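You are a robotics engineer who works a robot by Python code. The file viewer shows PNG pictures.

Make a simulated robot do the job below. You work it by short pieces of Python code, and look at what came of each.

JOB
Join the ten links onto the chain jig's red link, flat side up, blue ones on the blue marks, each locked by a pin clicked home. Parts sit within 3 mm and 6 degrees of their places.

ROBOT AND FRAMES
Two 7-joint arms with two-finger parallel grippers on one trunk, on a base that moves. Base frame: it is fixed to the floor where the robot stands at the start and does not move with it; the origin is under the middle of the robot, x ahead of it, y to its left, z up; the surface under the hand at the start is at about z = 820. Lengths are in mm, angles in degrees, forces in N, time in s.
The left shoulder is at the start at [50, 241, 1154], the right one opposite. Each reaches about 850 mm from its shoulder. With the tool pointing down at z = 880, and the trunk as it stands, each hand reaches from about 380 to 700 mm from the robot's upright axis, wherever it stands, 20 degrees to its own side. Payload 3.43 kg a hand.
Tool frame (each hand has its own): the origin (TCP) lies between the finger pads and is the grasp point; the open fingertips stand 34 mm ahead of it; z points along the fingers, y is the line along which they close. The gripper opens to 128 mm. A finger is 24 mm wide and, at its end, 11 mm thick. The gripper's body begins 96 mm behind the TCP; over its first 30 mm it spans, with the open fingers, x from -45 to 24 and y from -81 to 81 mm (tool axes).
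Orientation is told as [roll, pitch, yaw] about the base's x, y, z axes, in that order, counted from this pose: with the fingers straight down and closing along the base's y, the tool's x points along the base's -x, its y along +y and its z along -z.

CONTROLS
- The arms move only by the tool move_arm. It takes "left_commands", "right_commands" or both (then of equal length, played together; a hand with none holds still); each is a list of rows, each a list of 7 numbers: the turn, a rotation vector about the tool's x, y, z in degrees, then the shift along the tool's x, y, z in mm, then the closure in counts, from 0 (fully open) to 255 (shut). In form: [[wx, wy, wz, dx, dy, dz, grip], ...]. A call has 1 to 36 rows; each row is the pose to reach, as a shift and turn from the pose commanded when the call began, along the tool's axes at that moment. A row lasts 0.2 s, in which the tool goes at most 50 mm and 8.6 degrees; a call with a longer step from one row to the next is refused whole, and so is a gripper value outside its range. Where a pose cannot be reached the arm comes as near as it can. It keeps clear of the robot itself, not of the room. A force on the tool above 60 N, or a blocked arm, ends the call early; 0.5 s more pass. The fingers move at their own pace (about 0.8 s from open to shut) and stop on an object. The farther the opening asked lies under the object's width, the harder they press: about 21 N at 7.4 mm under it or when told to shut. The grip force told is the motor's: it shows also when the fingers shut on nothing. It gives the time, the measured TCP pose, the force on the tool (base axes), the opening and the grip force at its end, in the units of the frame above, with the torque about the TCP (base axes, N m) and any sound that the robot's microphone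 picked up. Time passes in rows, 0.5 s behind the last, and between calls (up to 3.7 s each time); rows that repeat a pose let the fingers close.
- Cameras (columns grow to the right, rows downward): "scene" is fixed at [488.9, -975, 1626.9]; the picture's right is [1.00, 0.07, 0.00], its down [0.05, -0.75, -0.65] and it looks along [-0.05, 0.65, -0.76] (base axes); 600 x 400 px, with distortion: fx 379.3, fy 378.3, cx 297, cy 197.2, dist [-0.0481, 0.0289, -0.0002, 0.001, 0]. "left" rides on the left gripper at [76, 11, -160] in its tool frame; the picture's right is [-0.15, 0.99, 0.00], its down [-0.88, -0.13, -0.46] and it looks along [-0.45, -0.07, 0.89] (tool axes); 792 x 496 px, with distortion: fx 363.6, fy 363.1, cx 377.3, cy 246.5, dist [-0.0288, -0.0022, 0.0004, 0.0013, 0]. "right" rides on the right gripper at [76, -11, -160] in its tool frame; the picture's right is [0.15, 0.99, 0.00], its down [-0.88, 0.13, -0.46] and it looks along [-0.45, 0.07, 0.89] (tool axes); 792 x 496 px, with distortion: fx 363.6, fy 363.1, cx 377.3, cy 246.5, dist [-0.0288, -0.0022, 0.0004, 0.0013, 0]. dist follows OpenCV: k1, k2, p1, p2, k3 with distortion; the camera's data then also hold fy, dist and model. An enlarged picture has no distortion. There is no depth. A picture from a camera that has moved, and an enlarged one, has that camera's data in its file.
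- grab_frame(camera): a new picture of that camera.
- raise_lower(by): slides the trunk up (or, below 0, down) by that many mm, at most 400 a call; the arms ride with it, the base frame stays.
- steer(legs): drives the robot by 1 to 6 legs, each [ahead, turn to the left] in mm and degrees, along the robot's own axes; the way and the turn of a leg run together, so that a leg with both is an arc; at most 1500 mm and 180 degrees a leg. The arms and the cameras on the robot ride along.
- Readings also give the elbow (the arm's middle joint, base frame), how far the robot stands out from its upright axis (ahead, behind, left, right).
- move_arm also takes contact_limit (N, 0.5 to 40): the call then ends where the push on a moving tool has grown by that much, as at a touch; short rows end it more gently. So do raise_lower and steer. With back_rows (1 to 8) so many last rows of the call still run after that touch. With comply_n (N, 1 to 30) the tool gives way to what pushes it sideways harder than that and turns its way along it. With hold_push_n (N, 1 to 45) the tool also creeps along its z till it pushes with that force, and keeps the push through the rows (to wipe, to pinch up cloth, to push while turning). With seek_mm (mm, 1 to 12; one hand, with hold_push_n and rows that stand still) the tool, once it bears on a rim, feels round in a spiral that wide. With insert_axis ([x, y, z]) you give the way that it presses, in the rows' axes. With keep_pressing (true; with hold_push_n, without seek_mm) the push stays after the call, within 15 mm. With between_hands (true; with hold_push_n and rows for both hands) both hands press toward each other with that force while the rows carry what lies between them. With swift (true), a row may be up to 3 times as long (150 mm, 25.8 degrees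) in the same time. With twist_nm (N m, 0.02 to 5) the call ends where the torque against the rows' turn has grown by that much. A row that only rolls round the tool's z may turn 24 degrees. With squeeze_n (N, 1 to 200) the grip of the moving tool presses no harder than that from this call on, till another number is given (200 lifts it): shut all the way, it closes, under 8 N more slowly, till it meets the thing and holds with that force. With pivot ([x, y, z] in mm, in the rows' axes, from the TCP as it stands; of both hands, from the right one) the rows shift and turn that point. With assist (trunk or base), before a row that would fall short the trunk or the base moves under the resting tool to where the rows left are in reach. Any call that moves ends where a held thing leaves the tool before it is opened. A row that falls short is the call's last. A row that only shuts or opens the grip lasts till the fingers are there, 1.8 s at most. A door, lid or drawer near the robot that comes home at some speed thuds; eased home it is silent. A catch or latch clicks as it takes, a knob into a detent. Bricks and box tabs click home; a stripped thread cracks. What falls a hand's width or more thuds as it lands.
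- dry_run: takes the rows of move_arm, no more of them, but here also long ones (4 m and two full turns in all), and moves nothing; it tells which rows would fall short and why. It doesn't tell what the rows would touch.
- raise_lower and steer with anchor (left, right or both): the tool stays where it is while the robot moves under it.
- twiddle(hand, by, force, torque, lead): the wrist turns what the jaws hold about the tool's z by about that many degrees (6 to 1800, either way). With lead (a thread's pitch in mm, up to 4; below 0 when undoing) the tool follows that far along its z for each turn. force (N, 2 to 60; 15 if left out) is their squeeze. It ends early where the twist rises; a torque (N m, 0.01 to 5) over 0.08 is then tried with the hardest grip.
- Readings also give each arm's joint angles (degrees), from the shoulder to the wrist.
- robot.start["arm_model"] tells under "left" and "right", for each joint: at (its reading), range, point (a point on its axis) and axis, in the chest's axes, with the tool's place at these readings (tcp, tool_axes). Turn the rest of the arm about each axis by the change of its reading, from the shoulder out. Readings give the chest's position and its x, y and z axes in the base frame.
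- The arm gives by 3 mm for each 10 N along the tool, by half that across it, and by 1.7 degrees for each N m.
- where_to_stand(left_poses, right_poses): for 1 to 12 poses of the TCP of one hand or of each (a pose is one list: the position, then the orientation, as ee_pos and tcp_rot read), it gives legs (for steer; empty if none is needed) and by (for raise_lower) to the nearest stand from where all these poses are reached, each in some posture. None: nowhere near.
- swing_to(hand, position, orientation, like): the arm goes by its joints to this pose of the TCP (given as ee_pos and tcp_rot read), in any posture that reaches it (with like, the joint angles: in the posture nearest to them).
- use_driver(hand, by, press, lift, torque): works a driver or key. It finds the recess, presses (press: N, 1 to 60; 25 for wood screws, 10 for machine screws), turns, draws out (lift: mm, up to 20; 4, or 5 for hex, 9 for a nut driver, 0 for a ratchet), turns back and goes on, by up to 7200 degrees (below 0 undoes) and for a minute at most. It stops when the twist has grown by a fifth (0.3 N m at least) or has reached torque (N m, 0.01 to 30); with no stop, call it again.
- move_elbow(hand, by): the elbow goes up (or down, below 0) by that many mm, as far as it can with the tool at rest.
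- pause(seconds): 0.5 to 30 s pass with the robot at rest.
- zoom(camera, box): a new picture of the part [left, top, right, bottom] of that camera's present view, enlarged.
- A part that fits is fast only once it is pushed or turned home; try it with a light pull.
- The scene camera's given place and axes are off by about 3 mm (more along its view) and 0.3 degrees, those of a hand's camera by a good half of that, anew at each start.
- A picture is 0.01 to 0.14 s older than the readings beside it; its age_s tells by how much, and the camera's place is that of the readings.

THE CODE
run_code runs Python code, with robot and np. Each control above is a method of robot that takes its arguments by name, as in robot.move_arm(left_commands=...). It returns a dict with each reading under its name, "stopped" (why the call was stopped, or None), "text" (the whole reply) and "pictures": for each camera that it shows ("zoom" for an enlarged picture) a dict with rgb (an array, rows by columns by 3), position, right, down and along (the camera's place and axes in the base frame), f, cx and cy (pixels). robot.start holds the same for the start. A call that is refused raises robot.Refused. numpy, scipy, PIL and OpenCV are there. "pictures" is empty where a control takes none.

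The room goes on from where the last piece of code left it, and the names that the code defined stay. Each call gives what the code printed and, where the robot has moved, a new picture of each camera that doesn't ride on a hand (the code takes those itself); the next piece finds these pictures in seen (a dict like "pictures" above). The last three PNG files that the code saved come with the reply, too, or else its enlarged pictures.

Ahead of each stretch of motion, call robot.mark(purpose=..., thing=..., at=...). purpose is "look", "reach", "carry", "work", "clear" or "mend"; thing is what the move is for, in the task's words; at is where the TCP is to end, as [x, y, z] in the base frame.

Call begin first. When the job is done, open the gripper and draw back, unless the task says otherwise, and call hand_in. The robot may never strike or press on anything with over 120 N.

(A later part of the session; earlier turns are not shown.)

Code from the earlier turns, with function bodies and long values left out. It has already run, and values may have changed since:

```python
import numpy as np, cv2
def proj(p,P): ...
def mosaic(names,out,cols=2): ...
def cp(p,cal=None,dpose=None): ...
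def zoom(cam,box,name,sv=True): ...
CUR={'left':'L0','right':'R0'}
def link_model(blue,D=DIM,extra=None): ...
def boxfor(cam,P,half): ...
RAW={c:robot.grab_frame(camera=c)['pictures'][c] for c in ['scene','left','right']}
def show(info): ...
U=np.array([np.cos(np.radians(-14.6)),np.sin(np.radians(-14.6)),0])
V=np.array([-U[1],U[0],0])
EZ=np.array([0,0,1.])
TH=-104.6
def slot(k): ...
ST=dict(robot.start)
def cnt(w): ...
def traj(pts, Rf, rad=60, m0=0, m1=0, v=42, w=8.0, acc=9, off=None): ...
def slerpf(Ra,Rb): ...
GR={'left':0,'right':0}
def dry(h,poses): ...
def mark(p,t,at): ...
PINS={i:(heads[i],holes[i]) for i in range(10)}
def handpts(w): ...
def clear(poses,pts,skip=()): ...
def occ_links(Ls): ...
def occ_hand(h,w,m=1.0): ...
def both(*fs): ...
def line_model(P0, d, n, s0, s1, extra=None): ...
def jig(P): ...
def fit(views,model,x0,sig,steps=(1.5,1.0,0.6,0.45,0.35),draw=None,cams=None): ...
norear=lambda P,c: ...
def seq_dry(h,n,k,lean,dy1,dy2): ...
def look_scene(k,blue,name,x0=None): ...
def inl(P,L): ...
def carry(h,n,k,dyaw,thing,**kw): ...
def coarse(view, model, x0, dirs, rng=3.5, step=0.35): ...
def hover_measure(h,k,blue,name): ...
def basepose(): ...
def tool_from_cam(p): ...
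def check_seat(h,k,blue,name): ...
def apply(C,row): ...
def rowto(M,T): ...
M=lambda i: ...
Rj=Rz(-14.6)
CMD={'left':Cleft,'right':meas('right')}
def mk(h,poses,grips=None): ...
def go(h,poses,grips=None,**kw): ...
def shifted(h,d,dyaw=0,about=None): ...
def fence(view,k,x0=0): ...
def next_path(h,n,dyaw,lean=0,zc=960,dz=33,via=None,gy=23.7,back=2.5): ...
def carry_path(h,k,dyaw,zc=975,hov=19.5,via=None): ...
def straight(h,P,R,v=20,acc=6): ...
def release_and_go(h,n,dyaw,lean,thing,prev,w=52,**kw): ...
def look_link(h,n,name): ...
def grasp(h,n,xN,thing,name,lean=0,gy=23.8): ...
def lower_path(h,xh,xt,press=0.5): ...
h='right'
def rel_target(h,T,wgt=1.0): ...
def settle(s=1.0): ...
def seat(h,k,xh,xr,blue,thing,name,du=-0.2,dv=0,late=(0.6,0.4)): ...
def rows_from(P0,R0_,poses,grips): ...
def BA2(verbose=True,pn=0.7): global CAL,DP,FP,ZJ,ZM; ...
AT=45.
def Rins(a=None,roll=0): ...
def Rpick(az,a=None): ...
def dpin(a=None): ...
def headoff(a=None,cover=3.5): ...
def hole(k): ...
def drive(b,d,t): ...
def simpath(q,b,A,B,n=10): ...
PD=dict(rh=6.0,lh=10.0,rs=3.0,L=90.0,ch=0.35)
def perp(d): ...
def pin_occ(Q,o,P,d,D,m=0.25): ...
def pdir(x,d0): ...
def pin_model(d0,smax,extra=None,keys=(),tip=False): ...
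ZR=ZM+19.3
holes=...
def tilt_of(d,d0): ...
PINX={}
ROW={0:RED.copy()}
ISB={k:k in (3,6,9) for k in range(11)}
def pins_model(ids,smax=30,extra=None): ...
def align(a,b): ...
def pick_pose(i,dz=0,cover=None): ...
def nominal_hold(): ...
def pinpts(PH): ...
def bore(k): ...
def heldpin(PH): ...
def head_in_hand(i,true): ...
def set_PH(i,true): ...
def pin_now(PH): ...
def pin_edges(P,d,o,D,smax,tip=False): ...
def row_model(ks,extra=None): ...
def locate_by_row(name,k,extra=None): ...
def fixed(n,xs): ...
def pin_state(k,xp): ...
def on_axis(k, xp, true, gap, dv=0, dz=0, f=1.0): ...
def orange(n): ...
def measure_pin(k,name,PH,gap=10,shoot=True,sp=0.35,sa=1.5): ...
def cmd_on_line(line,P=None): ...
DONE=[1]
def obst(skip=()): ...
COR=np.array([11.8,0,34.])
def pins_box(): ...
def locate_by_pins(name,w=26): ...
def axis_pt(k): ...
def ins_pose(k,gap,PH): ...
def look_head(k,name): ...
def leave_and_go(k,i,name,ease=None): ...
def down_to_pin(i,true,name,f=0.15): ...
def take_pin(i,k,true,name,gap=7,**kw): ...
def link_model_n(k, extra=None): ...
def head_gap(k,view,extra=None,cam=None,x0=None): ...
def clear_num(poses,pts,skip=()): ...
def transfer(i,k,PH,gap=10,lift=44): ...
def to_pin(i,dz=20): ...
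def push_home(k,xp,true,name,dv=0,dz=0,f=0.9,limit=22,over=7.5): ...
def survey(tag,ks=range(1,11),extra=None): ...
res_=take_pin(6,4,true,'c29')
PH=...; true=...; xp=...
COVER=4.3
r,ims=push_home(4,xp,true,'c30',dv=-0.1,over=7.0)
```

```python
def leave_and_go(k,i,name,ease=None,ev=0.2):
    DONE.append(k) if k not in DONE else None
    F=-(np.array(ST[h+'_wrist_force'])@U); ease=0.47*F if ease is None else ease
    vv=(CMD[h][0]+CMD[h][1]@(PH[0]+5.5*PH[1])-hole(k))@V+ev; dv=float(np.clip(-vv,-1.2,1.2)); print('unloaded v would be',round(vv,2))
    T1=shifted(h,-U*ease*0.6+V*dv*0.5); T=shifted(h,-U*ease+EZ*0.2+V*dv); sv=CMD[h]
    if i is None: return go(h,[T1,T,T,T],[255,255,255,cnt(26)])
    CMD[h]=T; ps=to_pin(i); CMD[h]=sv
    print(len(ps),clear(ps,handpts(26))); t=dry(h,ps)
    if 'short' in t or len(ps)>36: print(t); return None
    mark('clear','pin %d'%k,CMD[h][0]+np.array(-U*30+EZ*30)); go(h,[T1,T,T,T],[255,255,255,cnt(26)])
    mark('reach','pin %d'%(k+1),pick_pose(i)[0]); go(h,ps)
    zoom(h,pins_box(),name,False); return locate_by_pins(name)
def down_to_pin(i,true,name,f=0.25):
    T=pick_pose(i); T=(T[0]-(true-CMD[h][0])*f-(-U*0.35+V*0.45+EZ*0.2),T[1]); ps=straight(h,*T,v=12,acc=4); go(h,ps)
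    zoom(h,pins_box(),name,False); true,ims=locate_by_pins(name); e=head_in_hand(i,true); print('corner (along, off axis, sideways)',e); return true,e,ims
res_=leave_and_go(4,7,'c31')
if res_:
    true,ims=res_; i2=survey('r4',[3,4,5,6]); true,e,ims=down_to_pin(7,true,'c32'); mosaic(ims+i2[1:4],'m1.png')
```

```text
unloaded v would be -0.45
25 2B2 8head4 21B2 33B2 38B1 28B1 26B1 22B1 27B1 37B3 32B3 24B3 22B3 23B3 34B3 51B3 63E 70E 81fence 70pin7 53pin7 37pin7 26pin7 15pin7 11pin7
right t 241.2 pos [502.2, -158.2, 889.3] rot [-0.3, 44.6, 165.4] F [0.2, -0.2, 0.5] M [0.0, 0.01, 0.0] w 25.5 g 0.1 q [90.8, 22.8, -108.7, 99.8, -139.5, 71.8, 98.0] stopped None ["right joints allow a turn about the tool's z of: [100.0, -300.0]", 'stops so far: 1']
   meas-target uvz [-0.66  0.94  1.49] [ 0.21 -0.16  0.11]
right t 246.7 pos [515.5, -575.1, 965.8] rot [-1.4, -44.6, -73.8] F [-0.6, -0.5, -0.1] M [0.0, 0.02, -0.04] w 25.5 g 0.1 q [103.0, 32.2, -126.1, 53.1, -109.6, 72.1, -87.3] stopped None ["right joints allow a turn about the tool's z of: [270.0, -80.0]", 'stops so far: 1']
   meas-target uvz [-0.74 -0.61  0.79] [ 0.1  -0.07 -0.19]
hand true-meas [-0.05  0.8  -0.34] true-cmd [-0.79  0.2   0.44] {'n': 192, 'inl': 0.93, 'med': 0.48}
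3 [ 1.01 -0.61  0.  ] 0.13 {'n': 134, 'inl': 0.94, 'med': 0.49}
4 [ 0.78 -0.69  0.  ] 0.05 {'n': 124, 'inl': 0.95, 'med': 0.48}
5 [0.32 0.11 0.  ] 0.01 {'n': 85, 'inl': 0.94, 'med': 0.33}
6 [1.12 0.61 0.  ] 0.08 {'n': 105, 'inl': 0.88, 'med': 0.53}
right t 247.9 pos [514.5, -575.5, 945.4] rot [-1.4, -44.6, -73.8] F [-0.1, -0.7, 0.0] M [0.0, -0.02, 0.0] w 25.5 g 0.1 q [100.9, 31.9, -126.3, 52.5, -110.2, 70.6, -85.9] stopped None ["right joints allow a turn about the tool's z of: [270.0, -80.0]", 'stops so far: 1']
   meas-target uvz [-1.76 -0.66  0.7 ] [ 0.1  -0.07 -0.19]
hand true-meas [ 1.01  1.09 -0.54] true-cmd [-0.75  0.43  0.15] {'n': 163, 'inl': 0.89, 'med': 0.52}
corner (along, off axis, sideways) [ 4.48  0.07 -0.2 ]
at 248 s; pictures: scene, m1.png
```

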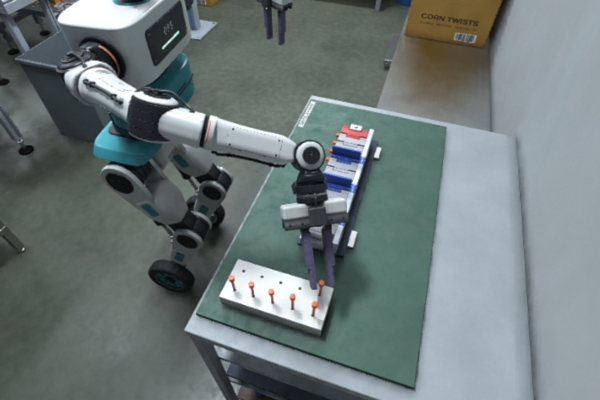

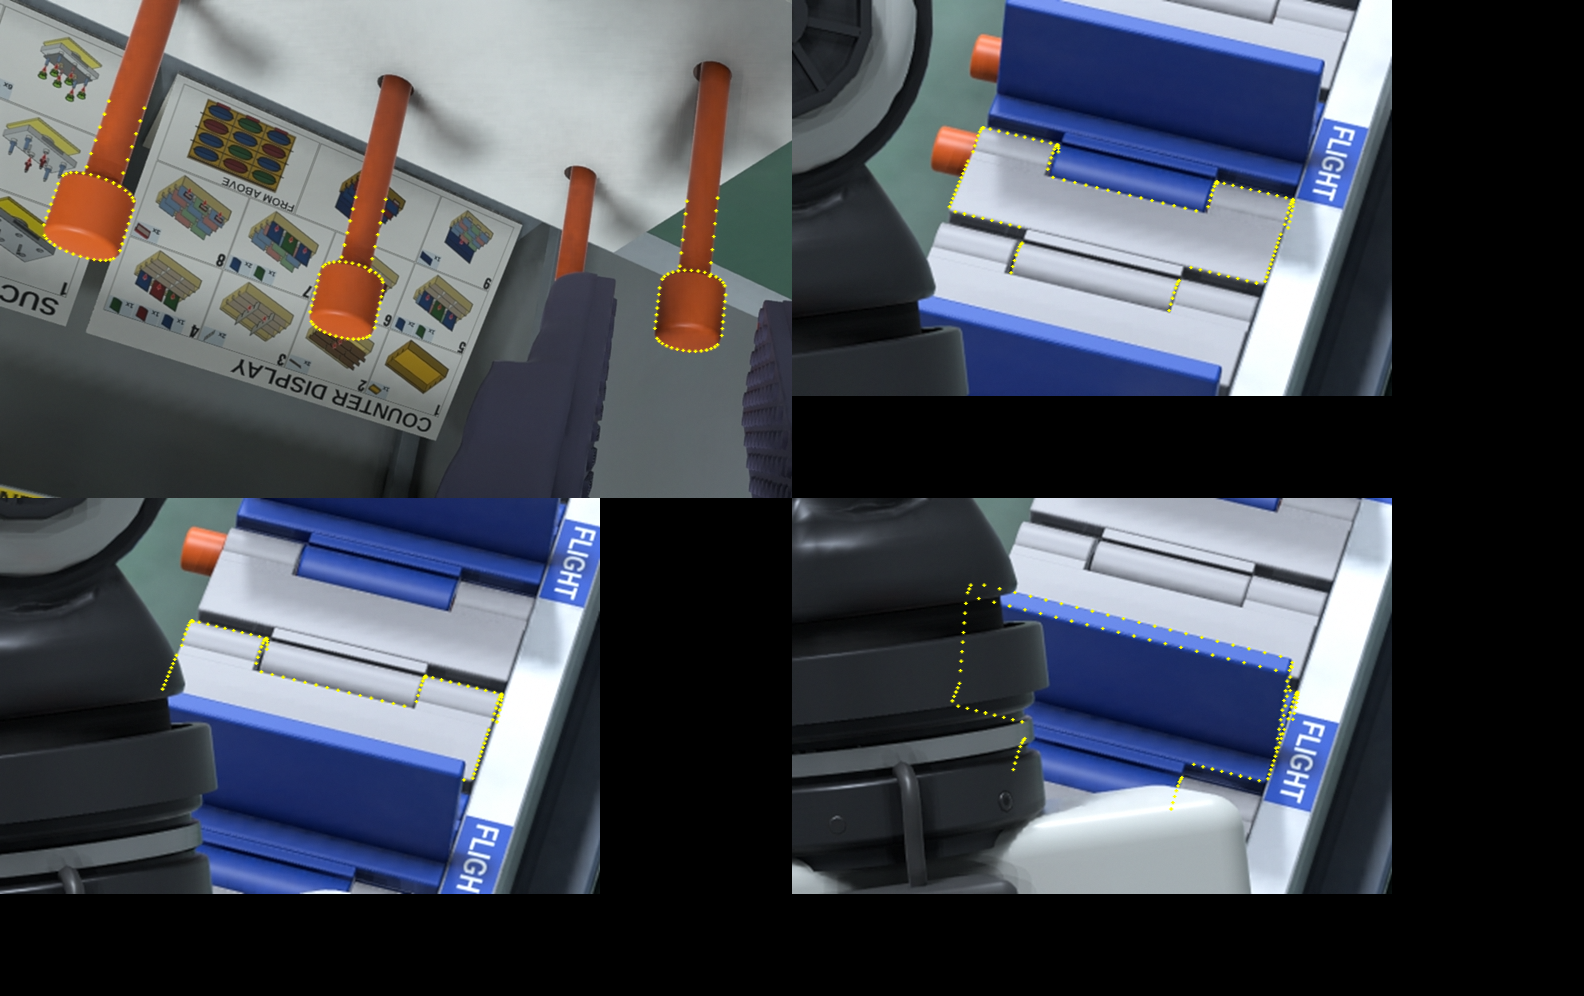

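```python
def take_pin(i,k,true,name,gap=7,**kw):
    e=head_in_hand(i,true); R=CMD[h][1]; n=np.array([np.cos(np.radians(AT)),0,-np.sin(np.radians(AT))]); err=e-[COVER,0,0]
    d=-(R@(err[0]*dpin()+err[1]*n+err[2]*np.array([0,1,0])))*0.85 if np.abs(err).max()>0.7 else np.zeros(3)
    T=shifted(h,d); sv=CMD[h]; CMD[h]=T
    PH=set_PH(i,true+d); keep=PINS.pop(i); ps=transfer(i,k,PH,gap=gap,**kw); CMD[h]=sv; print(len(ps),clear(ps,heldpin(PH))); t=dry(h,ps)
    if 'short' in t or len(ps)>36: PINS[i]=keep; print(t); return None
    r=go(h,[T,T],[GR[h],255]) if d.any() else go(h,[T],[255])
    if not 9.5<r[h+'_gripper_width']<12.5: PINS[i]=keep; return None
    mark('carry','pin %d'%k,ins_pose(k,-79,PH)[0]); go(h,ps)
    survey(name+'s',[j for j in (k-1,k,k+1) if j<=10])
    return measure_pin(k,name,PH,gap,sp=0.45)
res_=take_pin(7,5,true,'c33')
if res_: xp,true,PH,ims=res_; mosaic(ims,'m1.png')
```

```text
27 0rack 0rack 0rack 22rack 50rack 67rack 65fence 49E 46E 31B3 19B3 24B3 39B3 57B3 54B1 47B1 46B1 52B1 60B1 70B1 80B1 69head4 47B 34mat 22B 10B 6B
right t 248.9 pos [514.5, -575.5, 945.4] rot [-1.4, -44.6, -73.8] F [0.4, 0.0, 0.0] M [-0.04, 0.01, 0.0] w 10.7 g 21.3 q [100.9, 31.9, -126.3, 52.5, -110.2, 70.6, -85.9] stopped None ["right joints allow a turn about the tool's z of: [270.0, -80.0]", 'stops so far: 1']
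   meas-target uvz [-1.76 -0.66  0.7 ] [ 0.1  -0.07 -0.19]
right t 254.8 pos [409.5, -174.5, 889.5] rot [-0.2, 45.1, 165.5] F [-0.3, 0.7, 0.6] M [-0.02, 0.0, 0.01] w 10.7 g 20.9 q [93.6, 30.4, -113.5, 122.1, -144.4, 81.3, 109.6] stopped None ["right joints allow a turn about the tool's z of: [90.0, -310.0]", 'stops so far: 1']
   meas-target uvz [1.08 0.1  1.49] [ 0.14 -0.05  0.24]
4 [ 0.78 -0.69  0.  ] 0.05 {'n': 124, 'inl': 0.95, 'med': 0.47}
5 [0.35 0.11 0.  ] 0.02 {'n': 91, 'inl': 0.95, 'med': 0.3}
6 [1.08 0.53 0.  ] 0.18 {'n': 134, 'inl': 0.9, 'med': 0.55}
true-cmd [-0.6  -0.22  0.86] shoulder [-86.54   0.12  -0.29] tip [-6.9   0.66  0.89] in hand [ 4.9  -0.13 26.82 45.75 -0.15] {'n': 445, 'inl': 0.87, 'med': 0.57}
at 255 s; pictures: scene, m1.png
```

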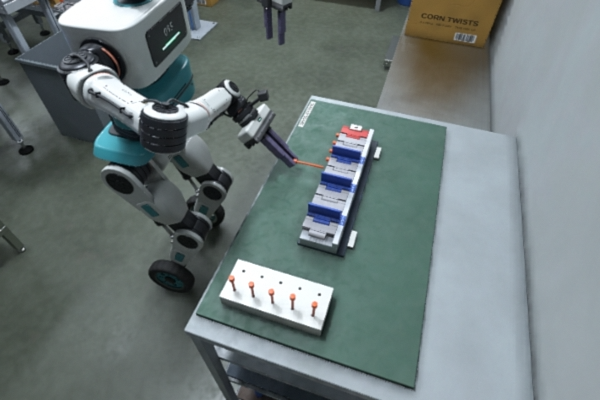

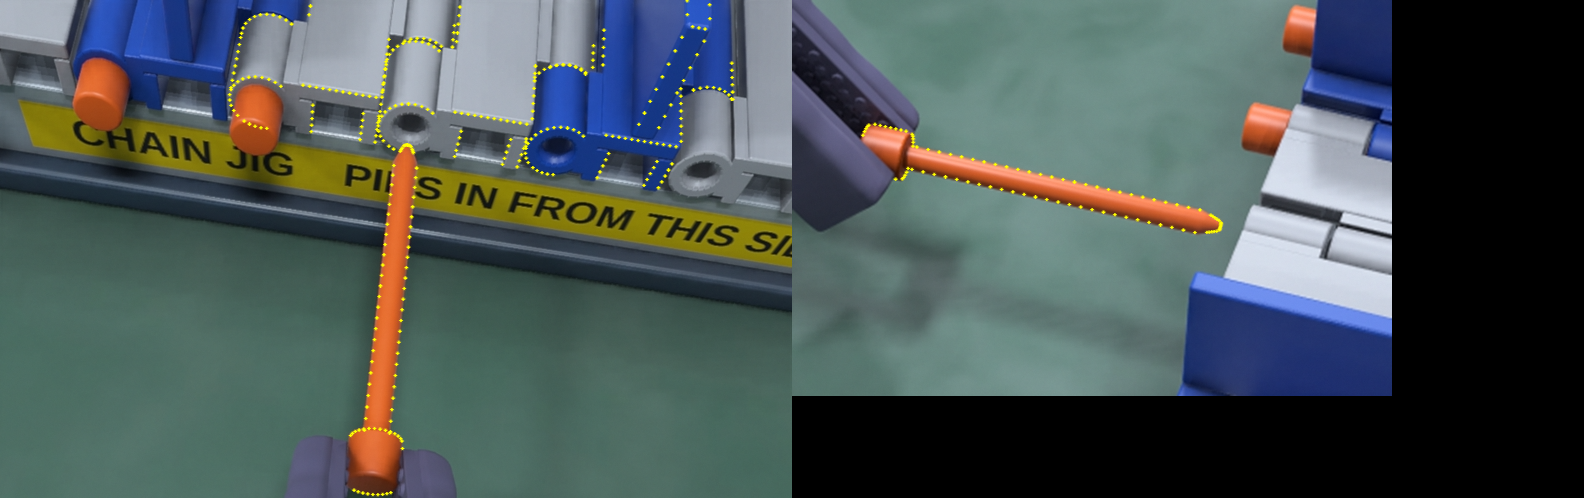

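```python
print(ST['clock'], DONE, sorted(PINS), pin_state(5,xp))
if abs(ST['clock']-254.8)<0.3 and 5 not in DONE:
    r,ims=push_home(5,xp,true,'c34',dv=0.0,dz=-0.2,over=7.5); mosaic(ims,'m1.png')
```

```text
254.8 [1, 2, 3, 4] [3, 4, 5, 8, 9] (array([-86.54,   0.12,  -0.29]), array([-6.9 ,  0.66,  0.89]))
right t 260.0 pos [492.4, -196.0, 889.4] rot [-0.5, 43.7, 164.8] F [-13.3, 3.0, 0.3] M [0.0, 0.11, -0.02] w 10.7 g 20.9 q [93.8, 28.8, -111.5, 103.6, -138.2, 68.7, 97.5] stopped None ["right joints allow a turn about the tool's z of: [110.0, -290.0]", 'heard: snap', 'stops so far: 1']
   meas-target uvz [-7.67  0.09  0.99] [0.37 0.58 0.1 ]
F uvz [-13.6  -0.4   0.3]
pin 5 c34a gap [ 0.16  0.19 -0.01] {'n': 69, 'inl': 1.0, 'med': 0.44} {'n': 24, 'inl': 0.92, 'med': 0.28}
at 260 s; pictures: scene, m1.png
```

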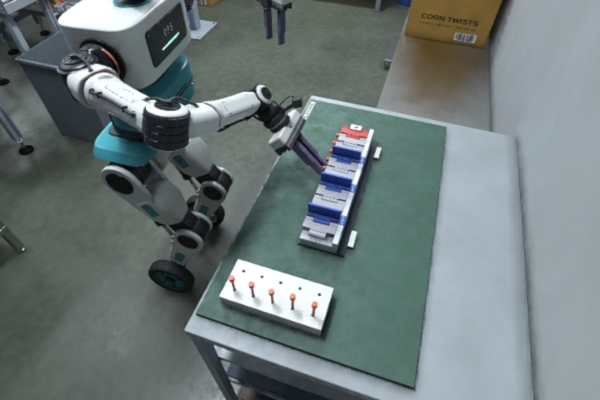

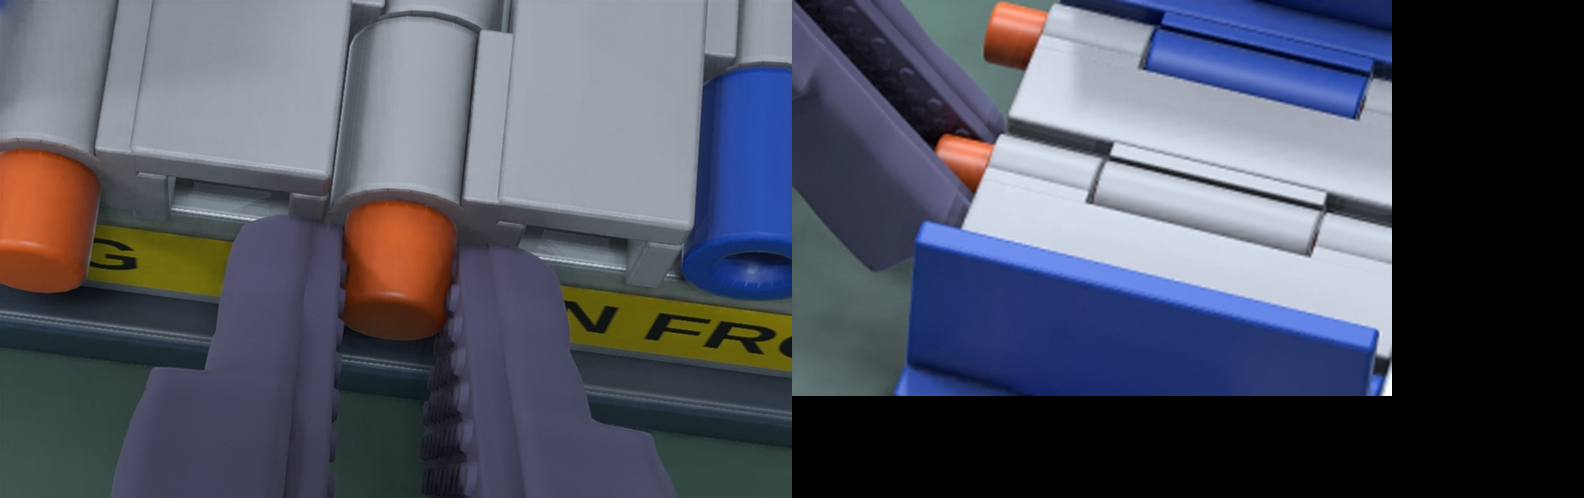

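```python
res_=leave_and_go(5,9,'c35',ev=-0.1)
if res_:
    true,ims=res_; true,e,ims=down_to_pin(9,true,'c36'); mosaic(ims,'m1.png',1)
```

```text
unloaded v would be -0.52
26 2B 7head5 22head5 43B1 48B1 49B1 45B1 46B1 44B3 41B3 37B3 34B3 35B3 46B3 63B3 72E 79E 92E 98pin8 80pin8 65pin8 49pin8 41pin9 26pin9 15pin9 11pin9
right t 261.3 pos [492.8, -195.7, 889.7] rot [-0.5, 44.1, 164.6] F [0.7, 0.6, 0.2] M [0.0, 0.0, 0.02] w 25.7 g 0.1 q [93.7, 28.7, -111.3, 103.9, -138.7, 69.3, 97.8] stopped None ["right joints allow a turn about the tool's z of: [110.0, -290.0]", 'stops so far: 1']
   meas-target uvz [-0.95 -0.03  1.09] [ 0.36  0.18 -0.1 ]
right t 266.9 pos [503.0, -622.1, 965.7] rot [-1.4, -44.5, -73.7] F [0.2, 0.3, -0.1] M [-0.02, -0.03, 0.02] w 25.7 g 0.1 q [102.2, 36.3, -124.5, 50.0, -110.6, 69.1, -93.0] stopped None ["right joints allow a turn about the tool's z of: [270.0, -80.0]", 'stops so far: 1']
   meas-target uvz [-1.05  0.34  0.71] [ 0.29 -0.08 -0.09]
hand true-meas [ 0.27  0.06 -0.36] true-cmd [-0.78  0.4   0.35] {'n': 161, 'inl': 0.89, 'med': 0.49}
right t 268.2 pos [504.5, -624.5, 944.5] rot [-1.3, -44.5, -73.7] F [-0.4, 1.1, -0.3] M [-0.01, -0.03, 0.0] w 25.7 g 0.1 q [99.8, 35.9, -124.6, 48.9, -111.1, 67.3, -91.8] stopped None ["right joints allow a turn about the tool's z of: [270.0, -80.0]", 'stops so far: 1']
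   meas-target uvz [ 0.88 -0.93 -0.21] [ 0.33 -0.14 -0.02]
hand true-meas [-0.89  0.97 -0.41] true-cmd [-0.01  0.04 -0.63] {'n': 162, 'inl': 0.87, 'med': 0.41}
corner (along, off axis, sideways) [ 5.26 -0.61  0.36]
at 268 s; pictures: scene, m1.png
```

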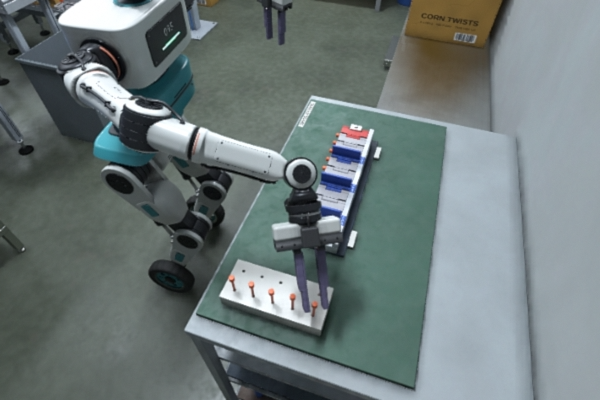

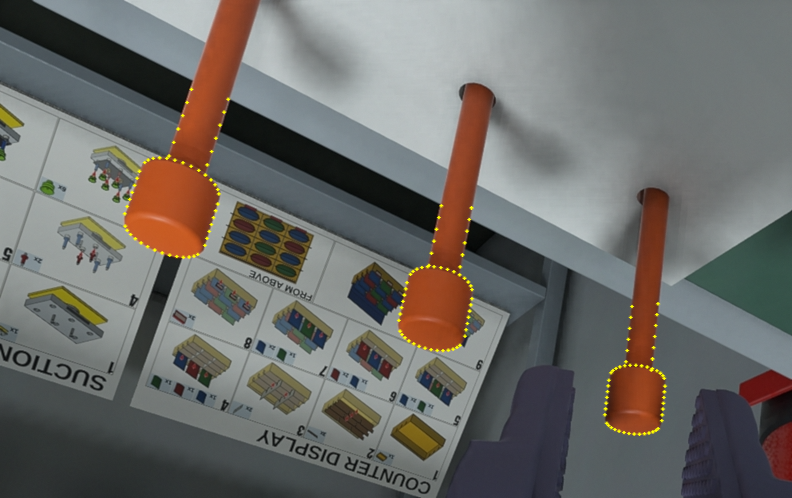

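```python
res_=take_pin(9,6,true,'c37')
if res_: xp,true,PH,ims=res_; mosaic(ims,'m1.png')
```

```text
27 0rack 0rack 0rack 23rack 32pin8 47pin8 62rack 76rack 58E 49E 50E 34B3 27B3 31B3 42B3 57B3 67B1 62B1 60B1 62B1 64B1 55B1 44B1 34mat 21B1 10B1 6B1
right t 268.9 pos [503.0, -623.2, 945.1] rot [-1.3, -44.5, -73.7] F [0.6, 0.6, -0.7] M [0.02, 0.03, -0.01] w 10.7 g 20.9 q [100.0, 36.0, -124.6, 49.3, -111.1, 67.5, -91.7] stopped None ["right joints allow a turn about the tool's z of: [270.0, -80.0]", 'stops so far: 1']
   meas-target uvz [-0.4  -0.35 -0.44] [ 0.33 -0.14 -0.02]
right t 274.6 pos [397.9, -211.0, 888.8] rot [-0.1, 45.3, 165.3] F [-0.2, 0.3, -1.7] M [0.04, -0.02, 0.03] w 10.7 g 21.1 q [94.6, 38.0, -115.4, 126.0, -147.0, 78.7, 107.7] stopped None ["right joints allow a turn about the tool's z of: [100.0, -310.0]", 'stops so far: 1']
   meas-target uvz [-1.57 -0.71  1.02] [ 0.07 -0.09 -0.03]
5 [0.73 0.15 0.  ] 0.01 {'n': 90, 'inl': 0.9, 'med': 0.43}
6 [1.12 0.37 0.  ] 0.31 {'n': 132, 'inl': 0.91, 'med': 0.53}
7 [0.75 0.87 0.  ] 0.1 {'n': 128, 'inl': 0.95, 'med': 0.37}
true-cmd [-0.88 -0.39  1.13] shoulder [-86.55  -0.21  -0.48] tip [-6.9   0.16 -0.95] in hand [ 5.04 -0.08 27.05 44.36 -0.29] {'n': 435, 'inl': 0.86, 'med': 0.51}
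at 275 s; pictures: scene, m1.png
```

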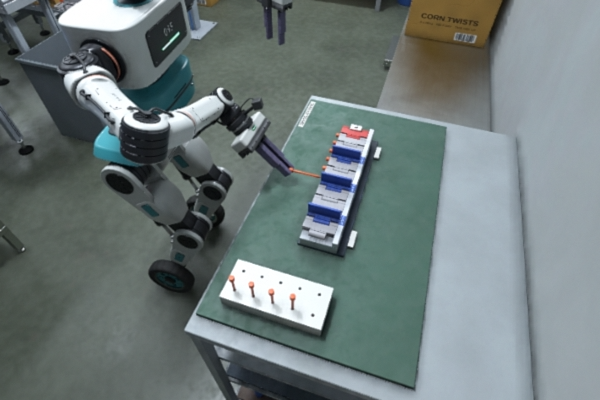

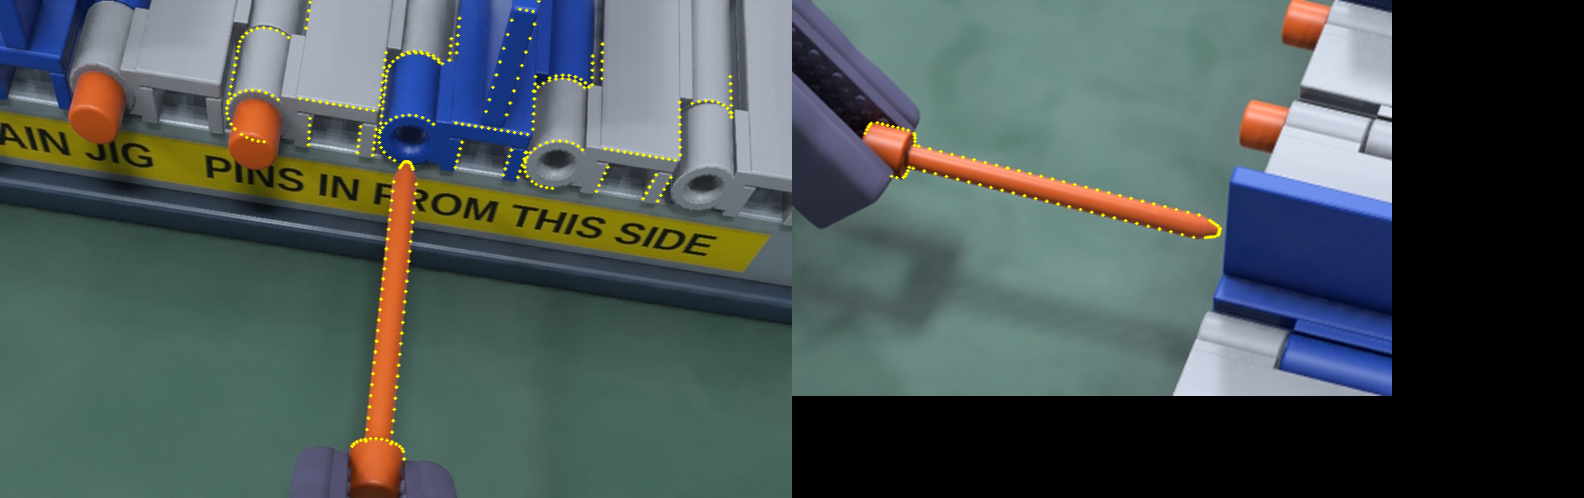

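```python
r,ims=push_home(6,xp,true,'c38',dv=-0.15,dz=-0.1,over=7.6); mosaic(ims,'m1.png')
```

```text
right t 279.9 pos [483.4, -232.9, 889.5] rot [-0.3, 45.2, 164.8] F [-16.3, 2.7, 1.9] M [0.0, 0.16, -0.12] w 10.7 g 20.9 q [94.1, 35.2, -113.2, 107.6, -142.0, 67.0, 97.4] stopped None ["right joints allow a turn about the tool's z of: [110.0, -290.0]", 'heard: snap', 'stops so far: 1']
   meas-target uvz [-6.76 -0.55  1.7 ] [ 0.21  0.32 -0.15]
F uvz [-16.5  -1.5   1.9]
pin 6 c38a gap [ 0.3   0.63 -0.01] {'n': 77, 'inl': 0.9, 'med': 0.38} {'n': 23, 'inl': 0.91, 'med': 0.41}
at 280 s; pictures: scene, m1.png
```

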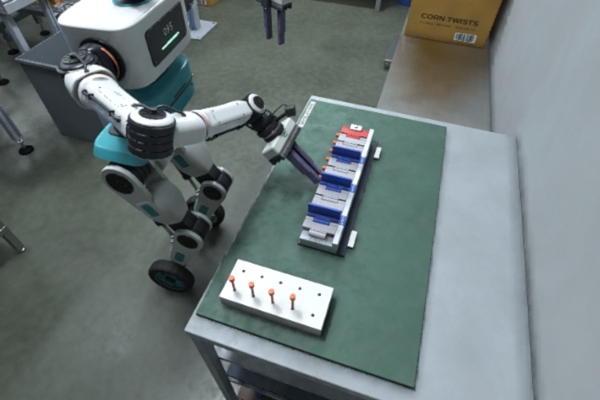

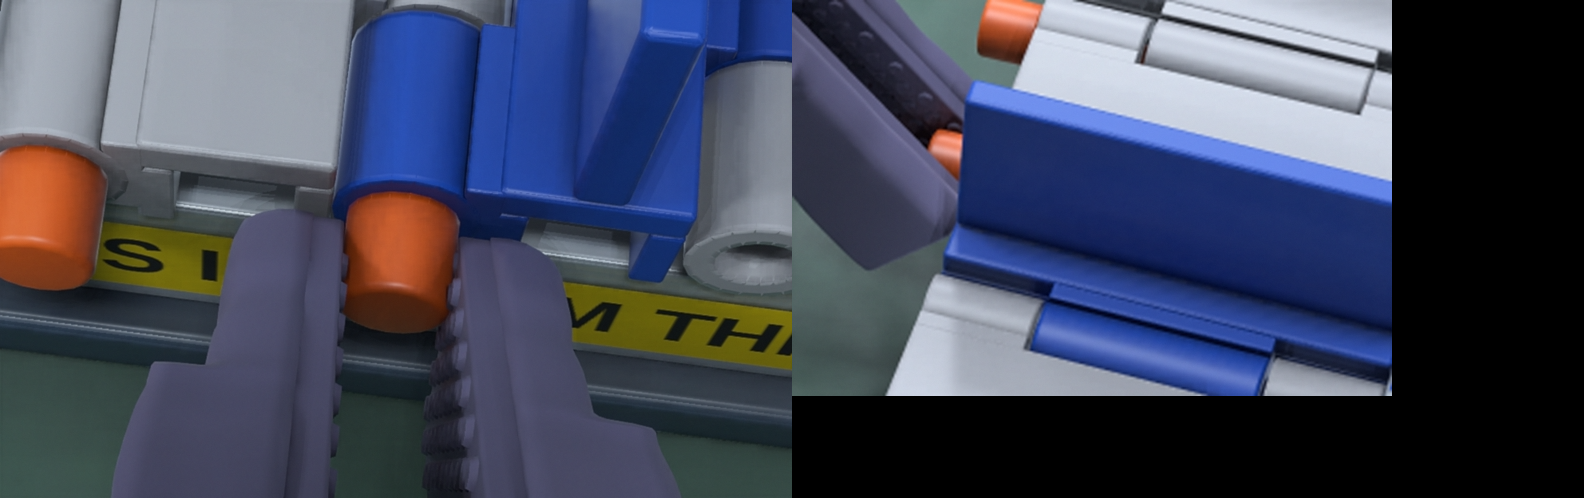

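```python
HOLE={}
def circ(P,r,n=16):
    a=np.linspace(0,2*np.pi,n,endpoint=False); return P+r*np.stack([np.cos(a),np.sin(a),0*a],1),np.stack([-np.sin(a),np.cos(a),0*a],1)
def fit_holes(tag):
    for i in range(10):
        if i in PINS or i in HOLE: continue
        zoom('scene',boxfor('scene',holes[i],30),tag,False)
        m=lambda x,c,full:(*circ(np.array([x[0],x[1],ZR]),x[2],28),np.ones(28,bool))
        x,info=fit([tag],m,[holes[i][0],holes[i][1],3.5],[1,1,.4],steps=(1.2,.8,.5))
        if info['n']>22 and info['inl']>0.85: HOLE[i]=x
        print('hole',i,x.round(2),(Rj.T@np.array([x[0],x[1],0])).round(2)[:2],show(info))
fit_holes('hz')
_pm=pins_model
def pins_model(ids,smax=30,extra=None):
    base_m=_pm(ids,smax,extra)
    def m(x,c,full):
        P,T,vis=base_m(x,c,full); Hs=[circ(np.array([q[0],q[1],ZR])+x[:3],q[2]) for q in HOLE.values()]
        P2=np.concatenate([a for a,b in Hs]); T2=np.concatenate([b for a,b in Hs])
        if full:
            v2=~extra(P2,c) if extra else np.ones(len(P2),bool)
            for j in ids: v2&=~pin_occ(P2,c['position'],PINX[j][:3]+x[:3],pdir(PINX[j],-EZ),dict(PD,rs=4.5,rh=7.5),0)
            vis=np.concatenate([vis,v2])
        return np.concatenate([P,P2]),np.concatenate([T,T2]),vis
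    return m
def pins_box():
    c=cp(dict(RAW[h],cam=h,pose=CUR[h])); pts=[PINX[i][:3]-EZ*s for i in PINS for s in (-3,32)]+[np.array([q[0],q[1],ZR]) for q in HOLE.values()]
    uv=proj(c,np.array(pts)); ok=(uv[:,0]>190)&(uv[:,0]<600)&(uv[:,1]>15); uv=uv[ok]
    lo=uv.min(0)-18; hi=uv.max(0)+18; ce=(lo+hi)/2; hw=max((hi-lo)[0]/2,(hi-lo)[1]/2*1.6,90); top=max(0,ce[1]-hw/1.6); return [ce[0]-hw,top,ce[0]+hw,top+hw/0.8]
res_=leave_and_go(6,8,'c39',ease=7.0,ev=-0.1)
if res_:
    true,ims=res_; true,e,ims=down_to_pin(8,true,'c40'); mosaic(ims,'m1.png',1)
```

```text
hole 0 [ 343.89 -544.11    3.71] [ 469.94 -439.86] {'n': 28, 'inl': 1.0, 'med': 0.06}
hole 1 [ 387.34 -555.59    3.72] [ 514.88 -440.02] {'n': 28, 'inl': 1.0, 'med': 0.05}
hole 2 [ 430.77 -566.83    3.71] [ 559.74 -439.94] {'n': 28, 'inl': 1.0, 'med': 0.07}
hole 6 [ 474.25 -578.16    3.71] [ 604.67 -439.95] {'n': 28, 'inl': 1.0, 'med': 0.07}
hole 7 [ 517.8  -589.48    3.7 ] [ 649.67 -439.92] {'n': 28, 'inl': 1.0, 'med': 0.06}
hole 9 [ 505.18 -637.93    3.72] [ 649.67 -489.99] {'n': 28, 'inl': 1.0, 'med': 0.09}
unloaded v would be 0.27
25 2B 8head6 21B1 33B1 37B1 43B1 37B3 32B3 32B3 29B3 30B3 38B3 51B3 60E 68E 77E 88E 88rack 78pin5 64pin5 48pin5 37pin8 26pin8 15pin8 11pin8
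right t 281.2 pos [482.2, -231.9, 889.7] rot [-0.4, 45.6, 164.5] F [0.2, 0.4, -0.2] M [0.01, 0.01, 0.02] w 25.6 g 0.1 q [93.9, 35.5, -113.0, 108.2, -142.7, 67.3, 97.6] stopped None ["right joints allow a turn about the tool's z of: [110.0, -290.0]", 'stops so far: 1']
   meas-target uvz [-1.17  0.39  1.7 ] [ 0.28 -0.08 -0.38]
right t 286.6 pos [458.4, -607.4, 965.0] rot [-1.1, -46.6, -74.2] F [0.3, 0.9, -0.6] M [0.02, -0.01, 0.01] w 25.6 g 0.1 q [107.1, 45.9, -125.1, 71.2, -119.4, 74.9, -81.8] stopped None ["right joints allow a turn about the tool's z of: [270.0, -90.0]", 'stops so far: 1']
   meas-target uvz [0.21 0.44 0.54] [ 0.02  0.05 -0.39]
hand true-meas [ 0.37  0.42 -0.15] true-cmd [0.59 0.86 0.39] {'n': 210, 'inl': 0.88, 'med': 0.68}
right t 288.0 pos [457.9, -607.7, 944.9] rot [-1.0, -46.6, -74.2] F [-0.1, -0.4, 0.2] M [0.01, 0.02, 0.0] w 25.6 g 0.1 q [104.9, 45.8, -125.4, 70.9, -120.4, 73.3, -80.0] stopped None ["right joints allow a turn about the tool's z of: [270.0, -90.0]", 'stops so far: 1']
   meas-target uvz [-0.46  1.32  0.73] [ 0.06 -0.01 -0.32]
hand true-meas [ 0.03 -0.29 -0.19] true-cmd [-0.43  1.03  0.54] {'n': 228, 'inl': 0.88, 'med': 0.61}
corner (along, off axis, sideways) [ 4.05  0.45 -0.09]
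at 288 s; pictures: scene, m1.png
```

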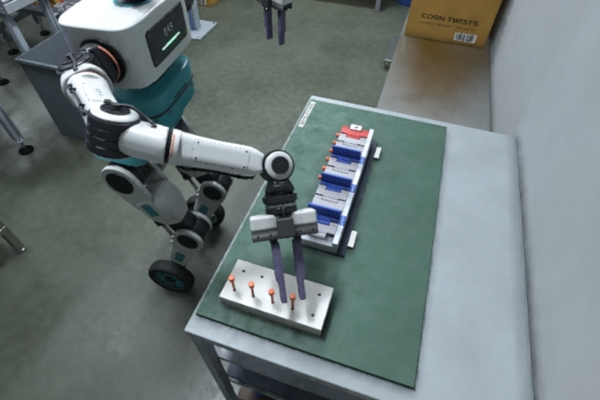

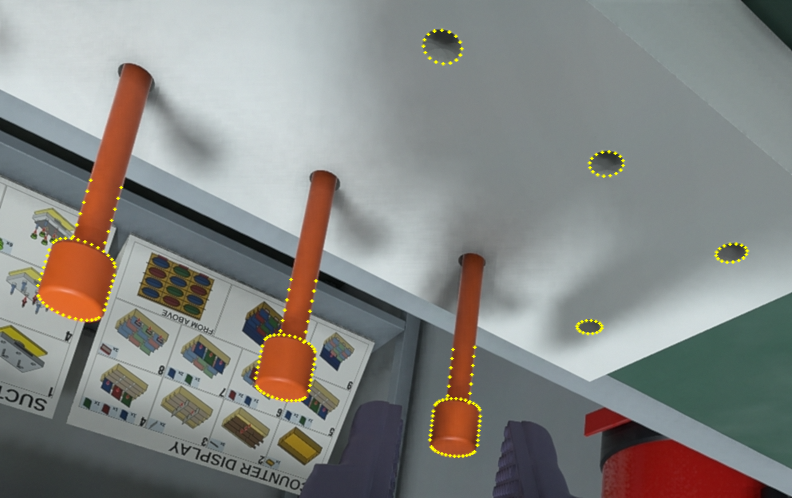

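```python
res_=take_pin(8,7,true,'c41')
if res_: xp,true,PH,ims=res_; mosaic(ims,'m1.png')
```

```text
27 0rack 0rack 0rack 21rack 33pin5 51pin5 61rack 71rack 65E 56E 53E 47B3 35B3 32B3 36B3 46B3 59B3 72B3 75B1 70B1 64B1 51B1 43B1 33mat 21D 10D 6D
right t 288.8 pos [457.7, -607.8, 944.8] rot [-0.9, -46.6, -73.7] F [0.5, -1.0, 0.4] M [-0.01, 0.0, -0.04] w 10.5 g 21.2 q [105.1, 46.2, -125.5, 71.4, -120.6, 73.1, -80.2] stopped None ["right joints allow a turn about the tool's z of: [270.0, -90.0]", 'stops so far: 1']
   meas-target uvz [-0.63  1.17  0.63] [ 0.09 -0.07  0.26]
right t 294.5 pos [389.5, -248.3, 889.2] rot [-0.5, 44.9, 165.1] F [-0.1, 0.3, 0.3] M [-0.06, 0.02, 0.01] w 10.5 g 21.0 q [88.7, 48.2, -109.6, 128.7, -150.1, 77.3, 99.7] stopped None ["right joints allow a turn about the tool's z of: [100.0, -300.0]", 'stops so far: 1']
   meas-target uvz [ 0.35 -1.12  0.81] [0.35 0.15 0.05]
6 [ 1.11 -0.18  0.  ] 0.1 {'n': 133, 'inl': 0.93, 'med': 0.57}
7 [0.79 0.55 0.  ] 0.06 {'n': 124, 'inl': 0.94, 'med': 0.4}
8 [0.74 0.53 0.  ] 0.18 {'n': 96, 'inl': 0.95, 'med': 0.34}
true-cmd [-0.68 -0.36  0.22] shoulder [-86.86   0.27  -1.51] tip [-7.21  0.06 -1.03] in hand [ 4.54 -0.06 27.56 45.44  0.2 ] {'n': 434, 'inl': 0.79, 'med': 0.7}
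at 295 s; pictures: scene, m1.png
```

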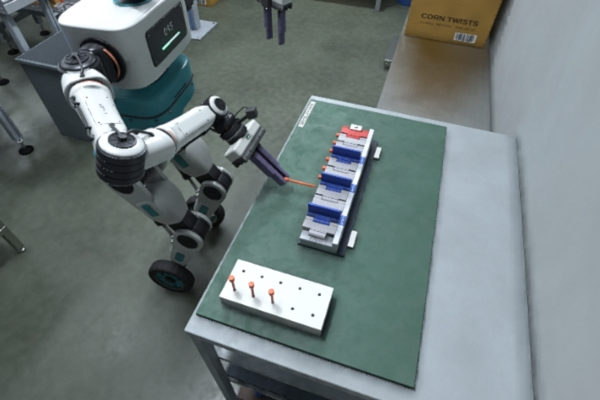

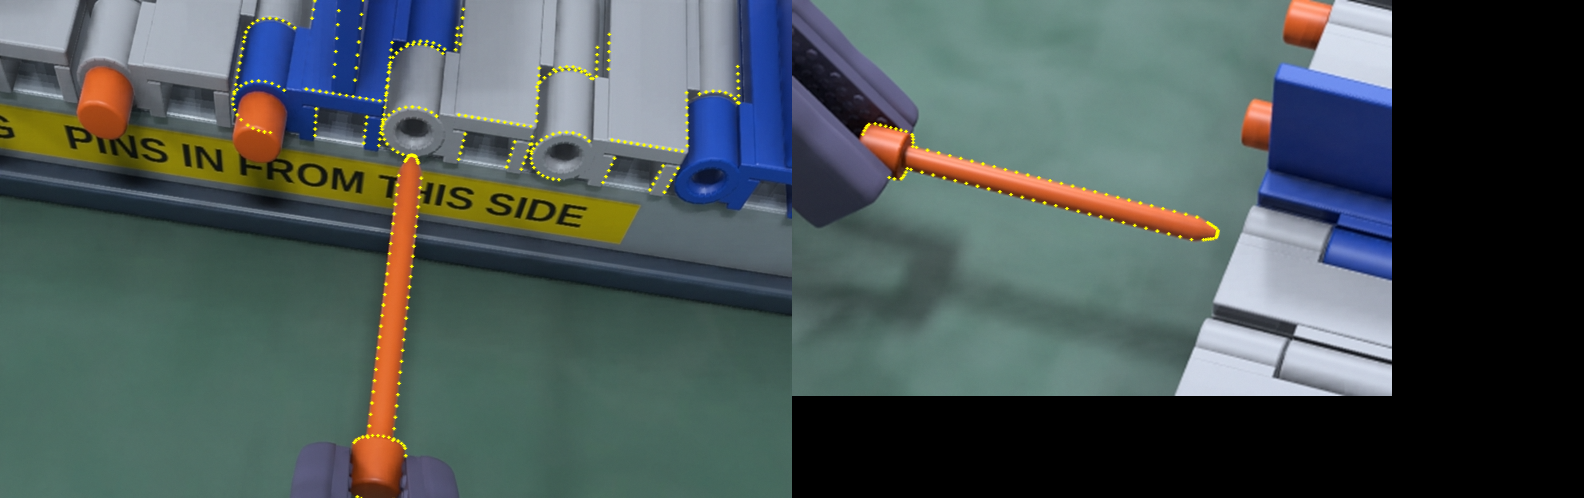

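```python
r,ims=push_home(7,xp,true,'c42',dv=0.0,dz=-0.25,over=7.2); mosaic(ims,'m1.png')
```

```text
right t 299.8 pos [473.9, -268.5, 890.3] rot [-0.5, 44.4, 165.0] F [-11.3, 1.4, 1.9] M [-0.04, 0.07, -0.06] w 10.5 g 20.9 q [90.8, 43.4, -108.5, 110.1, -142.8, 65.6, 90.4] stopped None ["right joints allow a turn about the tool's z of: [120.0, -290.0]", 'heard: snap', 'stops so far: 1']
   meas-target uvz [-6.74  0.93  0.73] [ 0.36  0.34 -0.18]
F uvz [-11.3  -1.5   1.9]
pin 7 c42a gap [ 0.05  0.21 -0.01] {'n': 61, 'inl': 0.9, 'med': 0.67} {'n': 24, 'inl': 0.75, 'med': 0.63}
at 300 s; pictures: scene, m1.png
```

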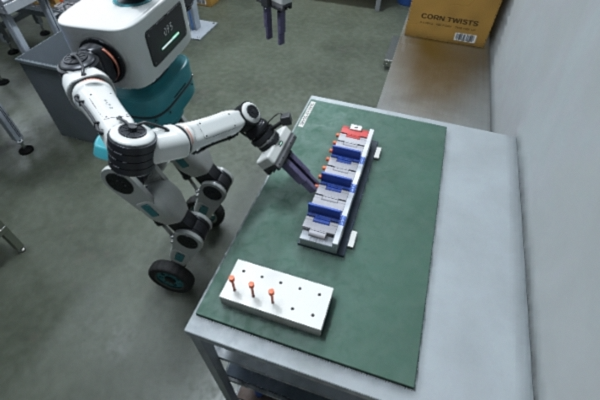

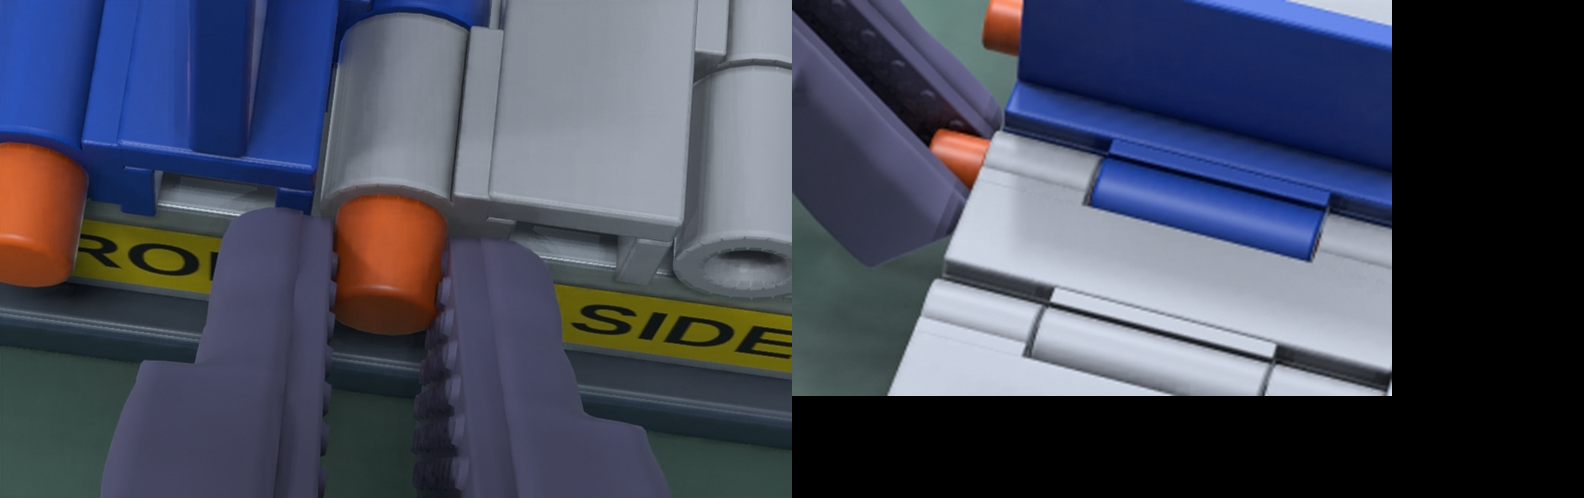

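```python
res_=leave_and_go(7,5,'c43',ease=5.8,ev=-0.1)
if res_:
    true,ims=res_; true,e,ims=down_to_pin(5,true,'c44'); mosaic(ims,'m1.png',1)
```

```text
unloaded v would be 0.16
25 2D 8head7 20B1 34B1 49B3 41B3 39B3 40B3 42B3 46B3 54B3 65B3 70E 77E 87E 91rack 88rack 80pin4 67pin4 56pin4 43pin4 35pin5 26pin5 15pin5 11pin5
right t 301.2 pos [473.8, -268.7, 890.4] rot [-0.6, 44.5, 165.1] F [-1.6, 1.0, 0.4] M [0.01, 0.04, -0.03] w 25.7 g 0.1 q [90.7, 43.8, -108.4, 110.5, -143.2, 65.7, 90.5] stopped None ["right joints allow a turn about the tool's z of: [120.0, -290.0]", 'stops so far: 1']
   meas-target uvz [-0.98  0.87  0.63] [ 0.43  0.24 -0.01]
right t 306.7 pos [412.5, -602.7, 965.0] rot [0.8, -44.1, -75.1] F [-0.2, 0.0, 0.0] M [-0.02, 0.0, -0.01] w 25.8 g 0.1 q [110.2, 56.2, -122.6, 85.0, -122.3, 78.9, -80.1] stopped None ["right joints allow a turn about the tool's z of: [260.0, -90.0]", 'stops so far: 1']
   meas-target uvz [-0.51 -0.4  -0.13] [0.19 0.09 0.06]
hand true-meas [0.09 0.59 0.54] true-cmd [-0.42  0.19  0.41] {'n': 225, 'inl': 0.98, 'med': 0.54}
right t 308.0 pos [412.2, -602.1, 945.2] rot [0.6, -44.1, -75.2] F [-0.1, 0.3, 0.7] M [0.05, 0.02, -0.01] w 25.8 g 0.0 q [107.8, 55.9, -123.0, 84.7, -123.5, 77.3, -78.2] stopped None ["right joints allow a turn about the tool's z of: [260.0, -100.0]", 'stops so far: 1']
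   meas-target uvz [-1.45  0.3   0.37] [ 0.12  0.21 -0.18]
hand true-meas [ 0.4   0.27 -0.18] true-cmd [-1.05  0.57  0.19] {'n': 243, 'inl': 0.92, 'med': 0.51}
corner (along, off axis, sideways) [ 4.47  0.46 -0.59]
at 308 s; pictures: scene, m1.png
```

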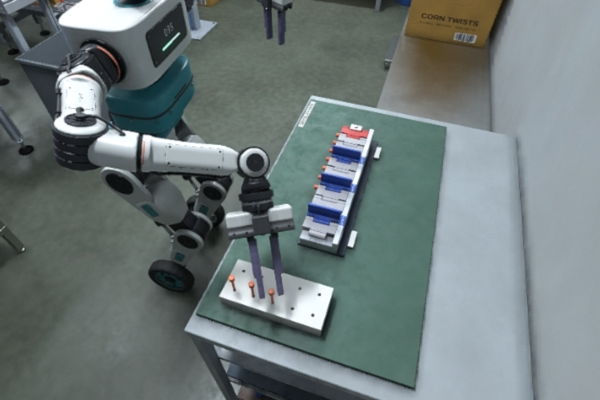

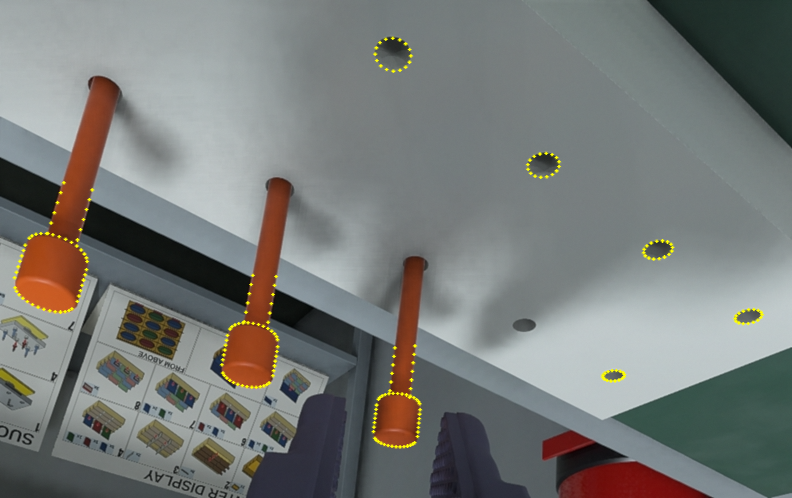

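```python
res_=take_pin(5,8,true,'c45')
if res_:
    xp,true,PH,ims=res_
    mosaic(ims,'m1.png')
```

```text
26 0rack 0rack 0rack 20rack 30rack 28rack 33rack 51rack 52bed 42bed 37E 31E 32E 30B3 23B3 21B3 25B3 32B3 41B3 53B3 56F 45F 34mat 21F 10F 6F
right t 308.8 pos [412.3, -602.0, 945.4] rot [0.8, -44.1, -75.0] F [-0.2, -0.6, 0.9] M [0.01, 0.01, -0.01] w 10.9 g 20.2 q [107.8, 55.9, -123.0, 84.7, -123.5, 77.3, -78.1] stopped None ["right joints allow a turn about the tool's z of: [260.0, -100.0]", 'stops so far: 1']
   meas-target uvz [-1.38  0.42  0.57] [0.19 0.09 0.16]
right t 314.5 pos [380.0, -283.4, 889.3] rot [-0.2, 45.1, 165.3] F [-0.1, 0.4, -0.3] M [0.02, -0.03, 0.0] w 10.9 g 20.6 q [88.9, 56.5, -109.6, 131.0, -151.3, 73.6, 95.2] stopped None ["right joints allow a turn about the tool's z of: [110.0, -290.0]", 'stops so far: 1']
   meas-target uvz [-0.32  0.58  0.98] [0.14 0.11 0.04]
7 [ 0.72 -0.66  0.  ] 1.0 {'n': 128, 'inl': 0.96, 'med': 0.4}
8 [ 0.67 -0.16  0.  ] 0.65 {'n': 96, 'inl': 0.95, 'med': 0.41}
9 [0.88 0.55 0.  ] 0.83 {'n': 131, 'inl': 0.82, 'med': 0.72}
true-cmd [-1.17  0.61  0.64] shoulder [-86.93   1.85  -0.85] tip [-7.28  1.62 -0.01] in hand [ 4.47 -0.05 27.24 45.51  0.21] {'n': 438, 'inl': 0.82, 'med': 0.54}
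at 314 s; pictures: scene, m1.png
```

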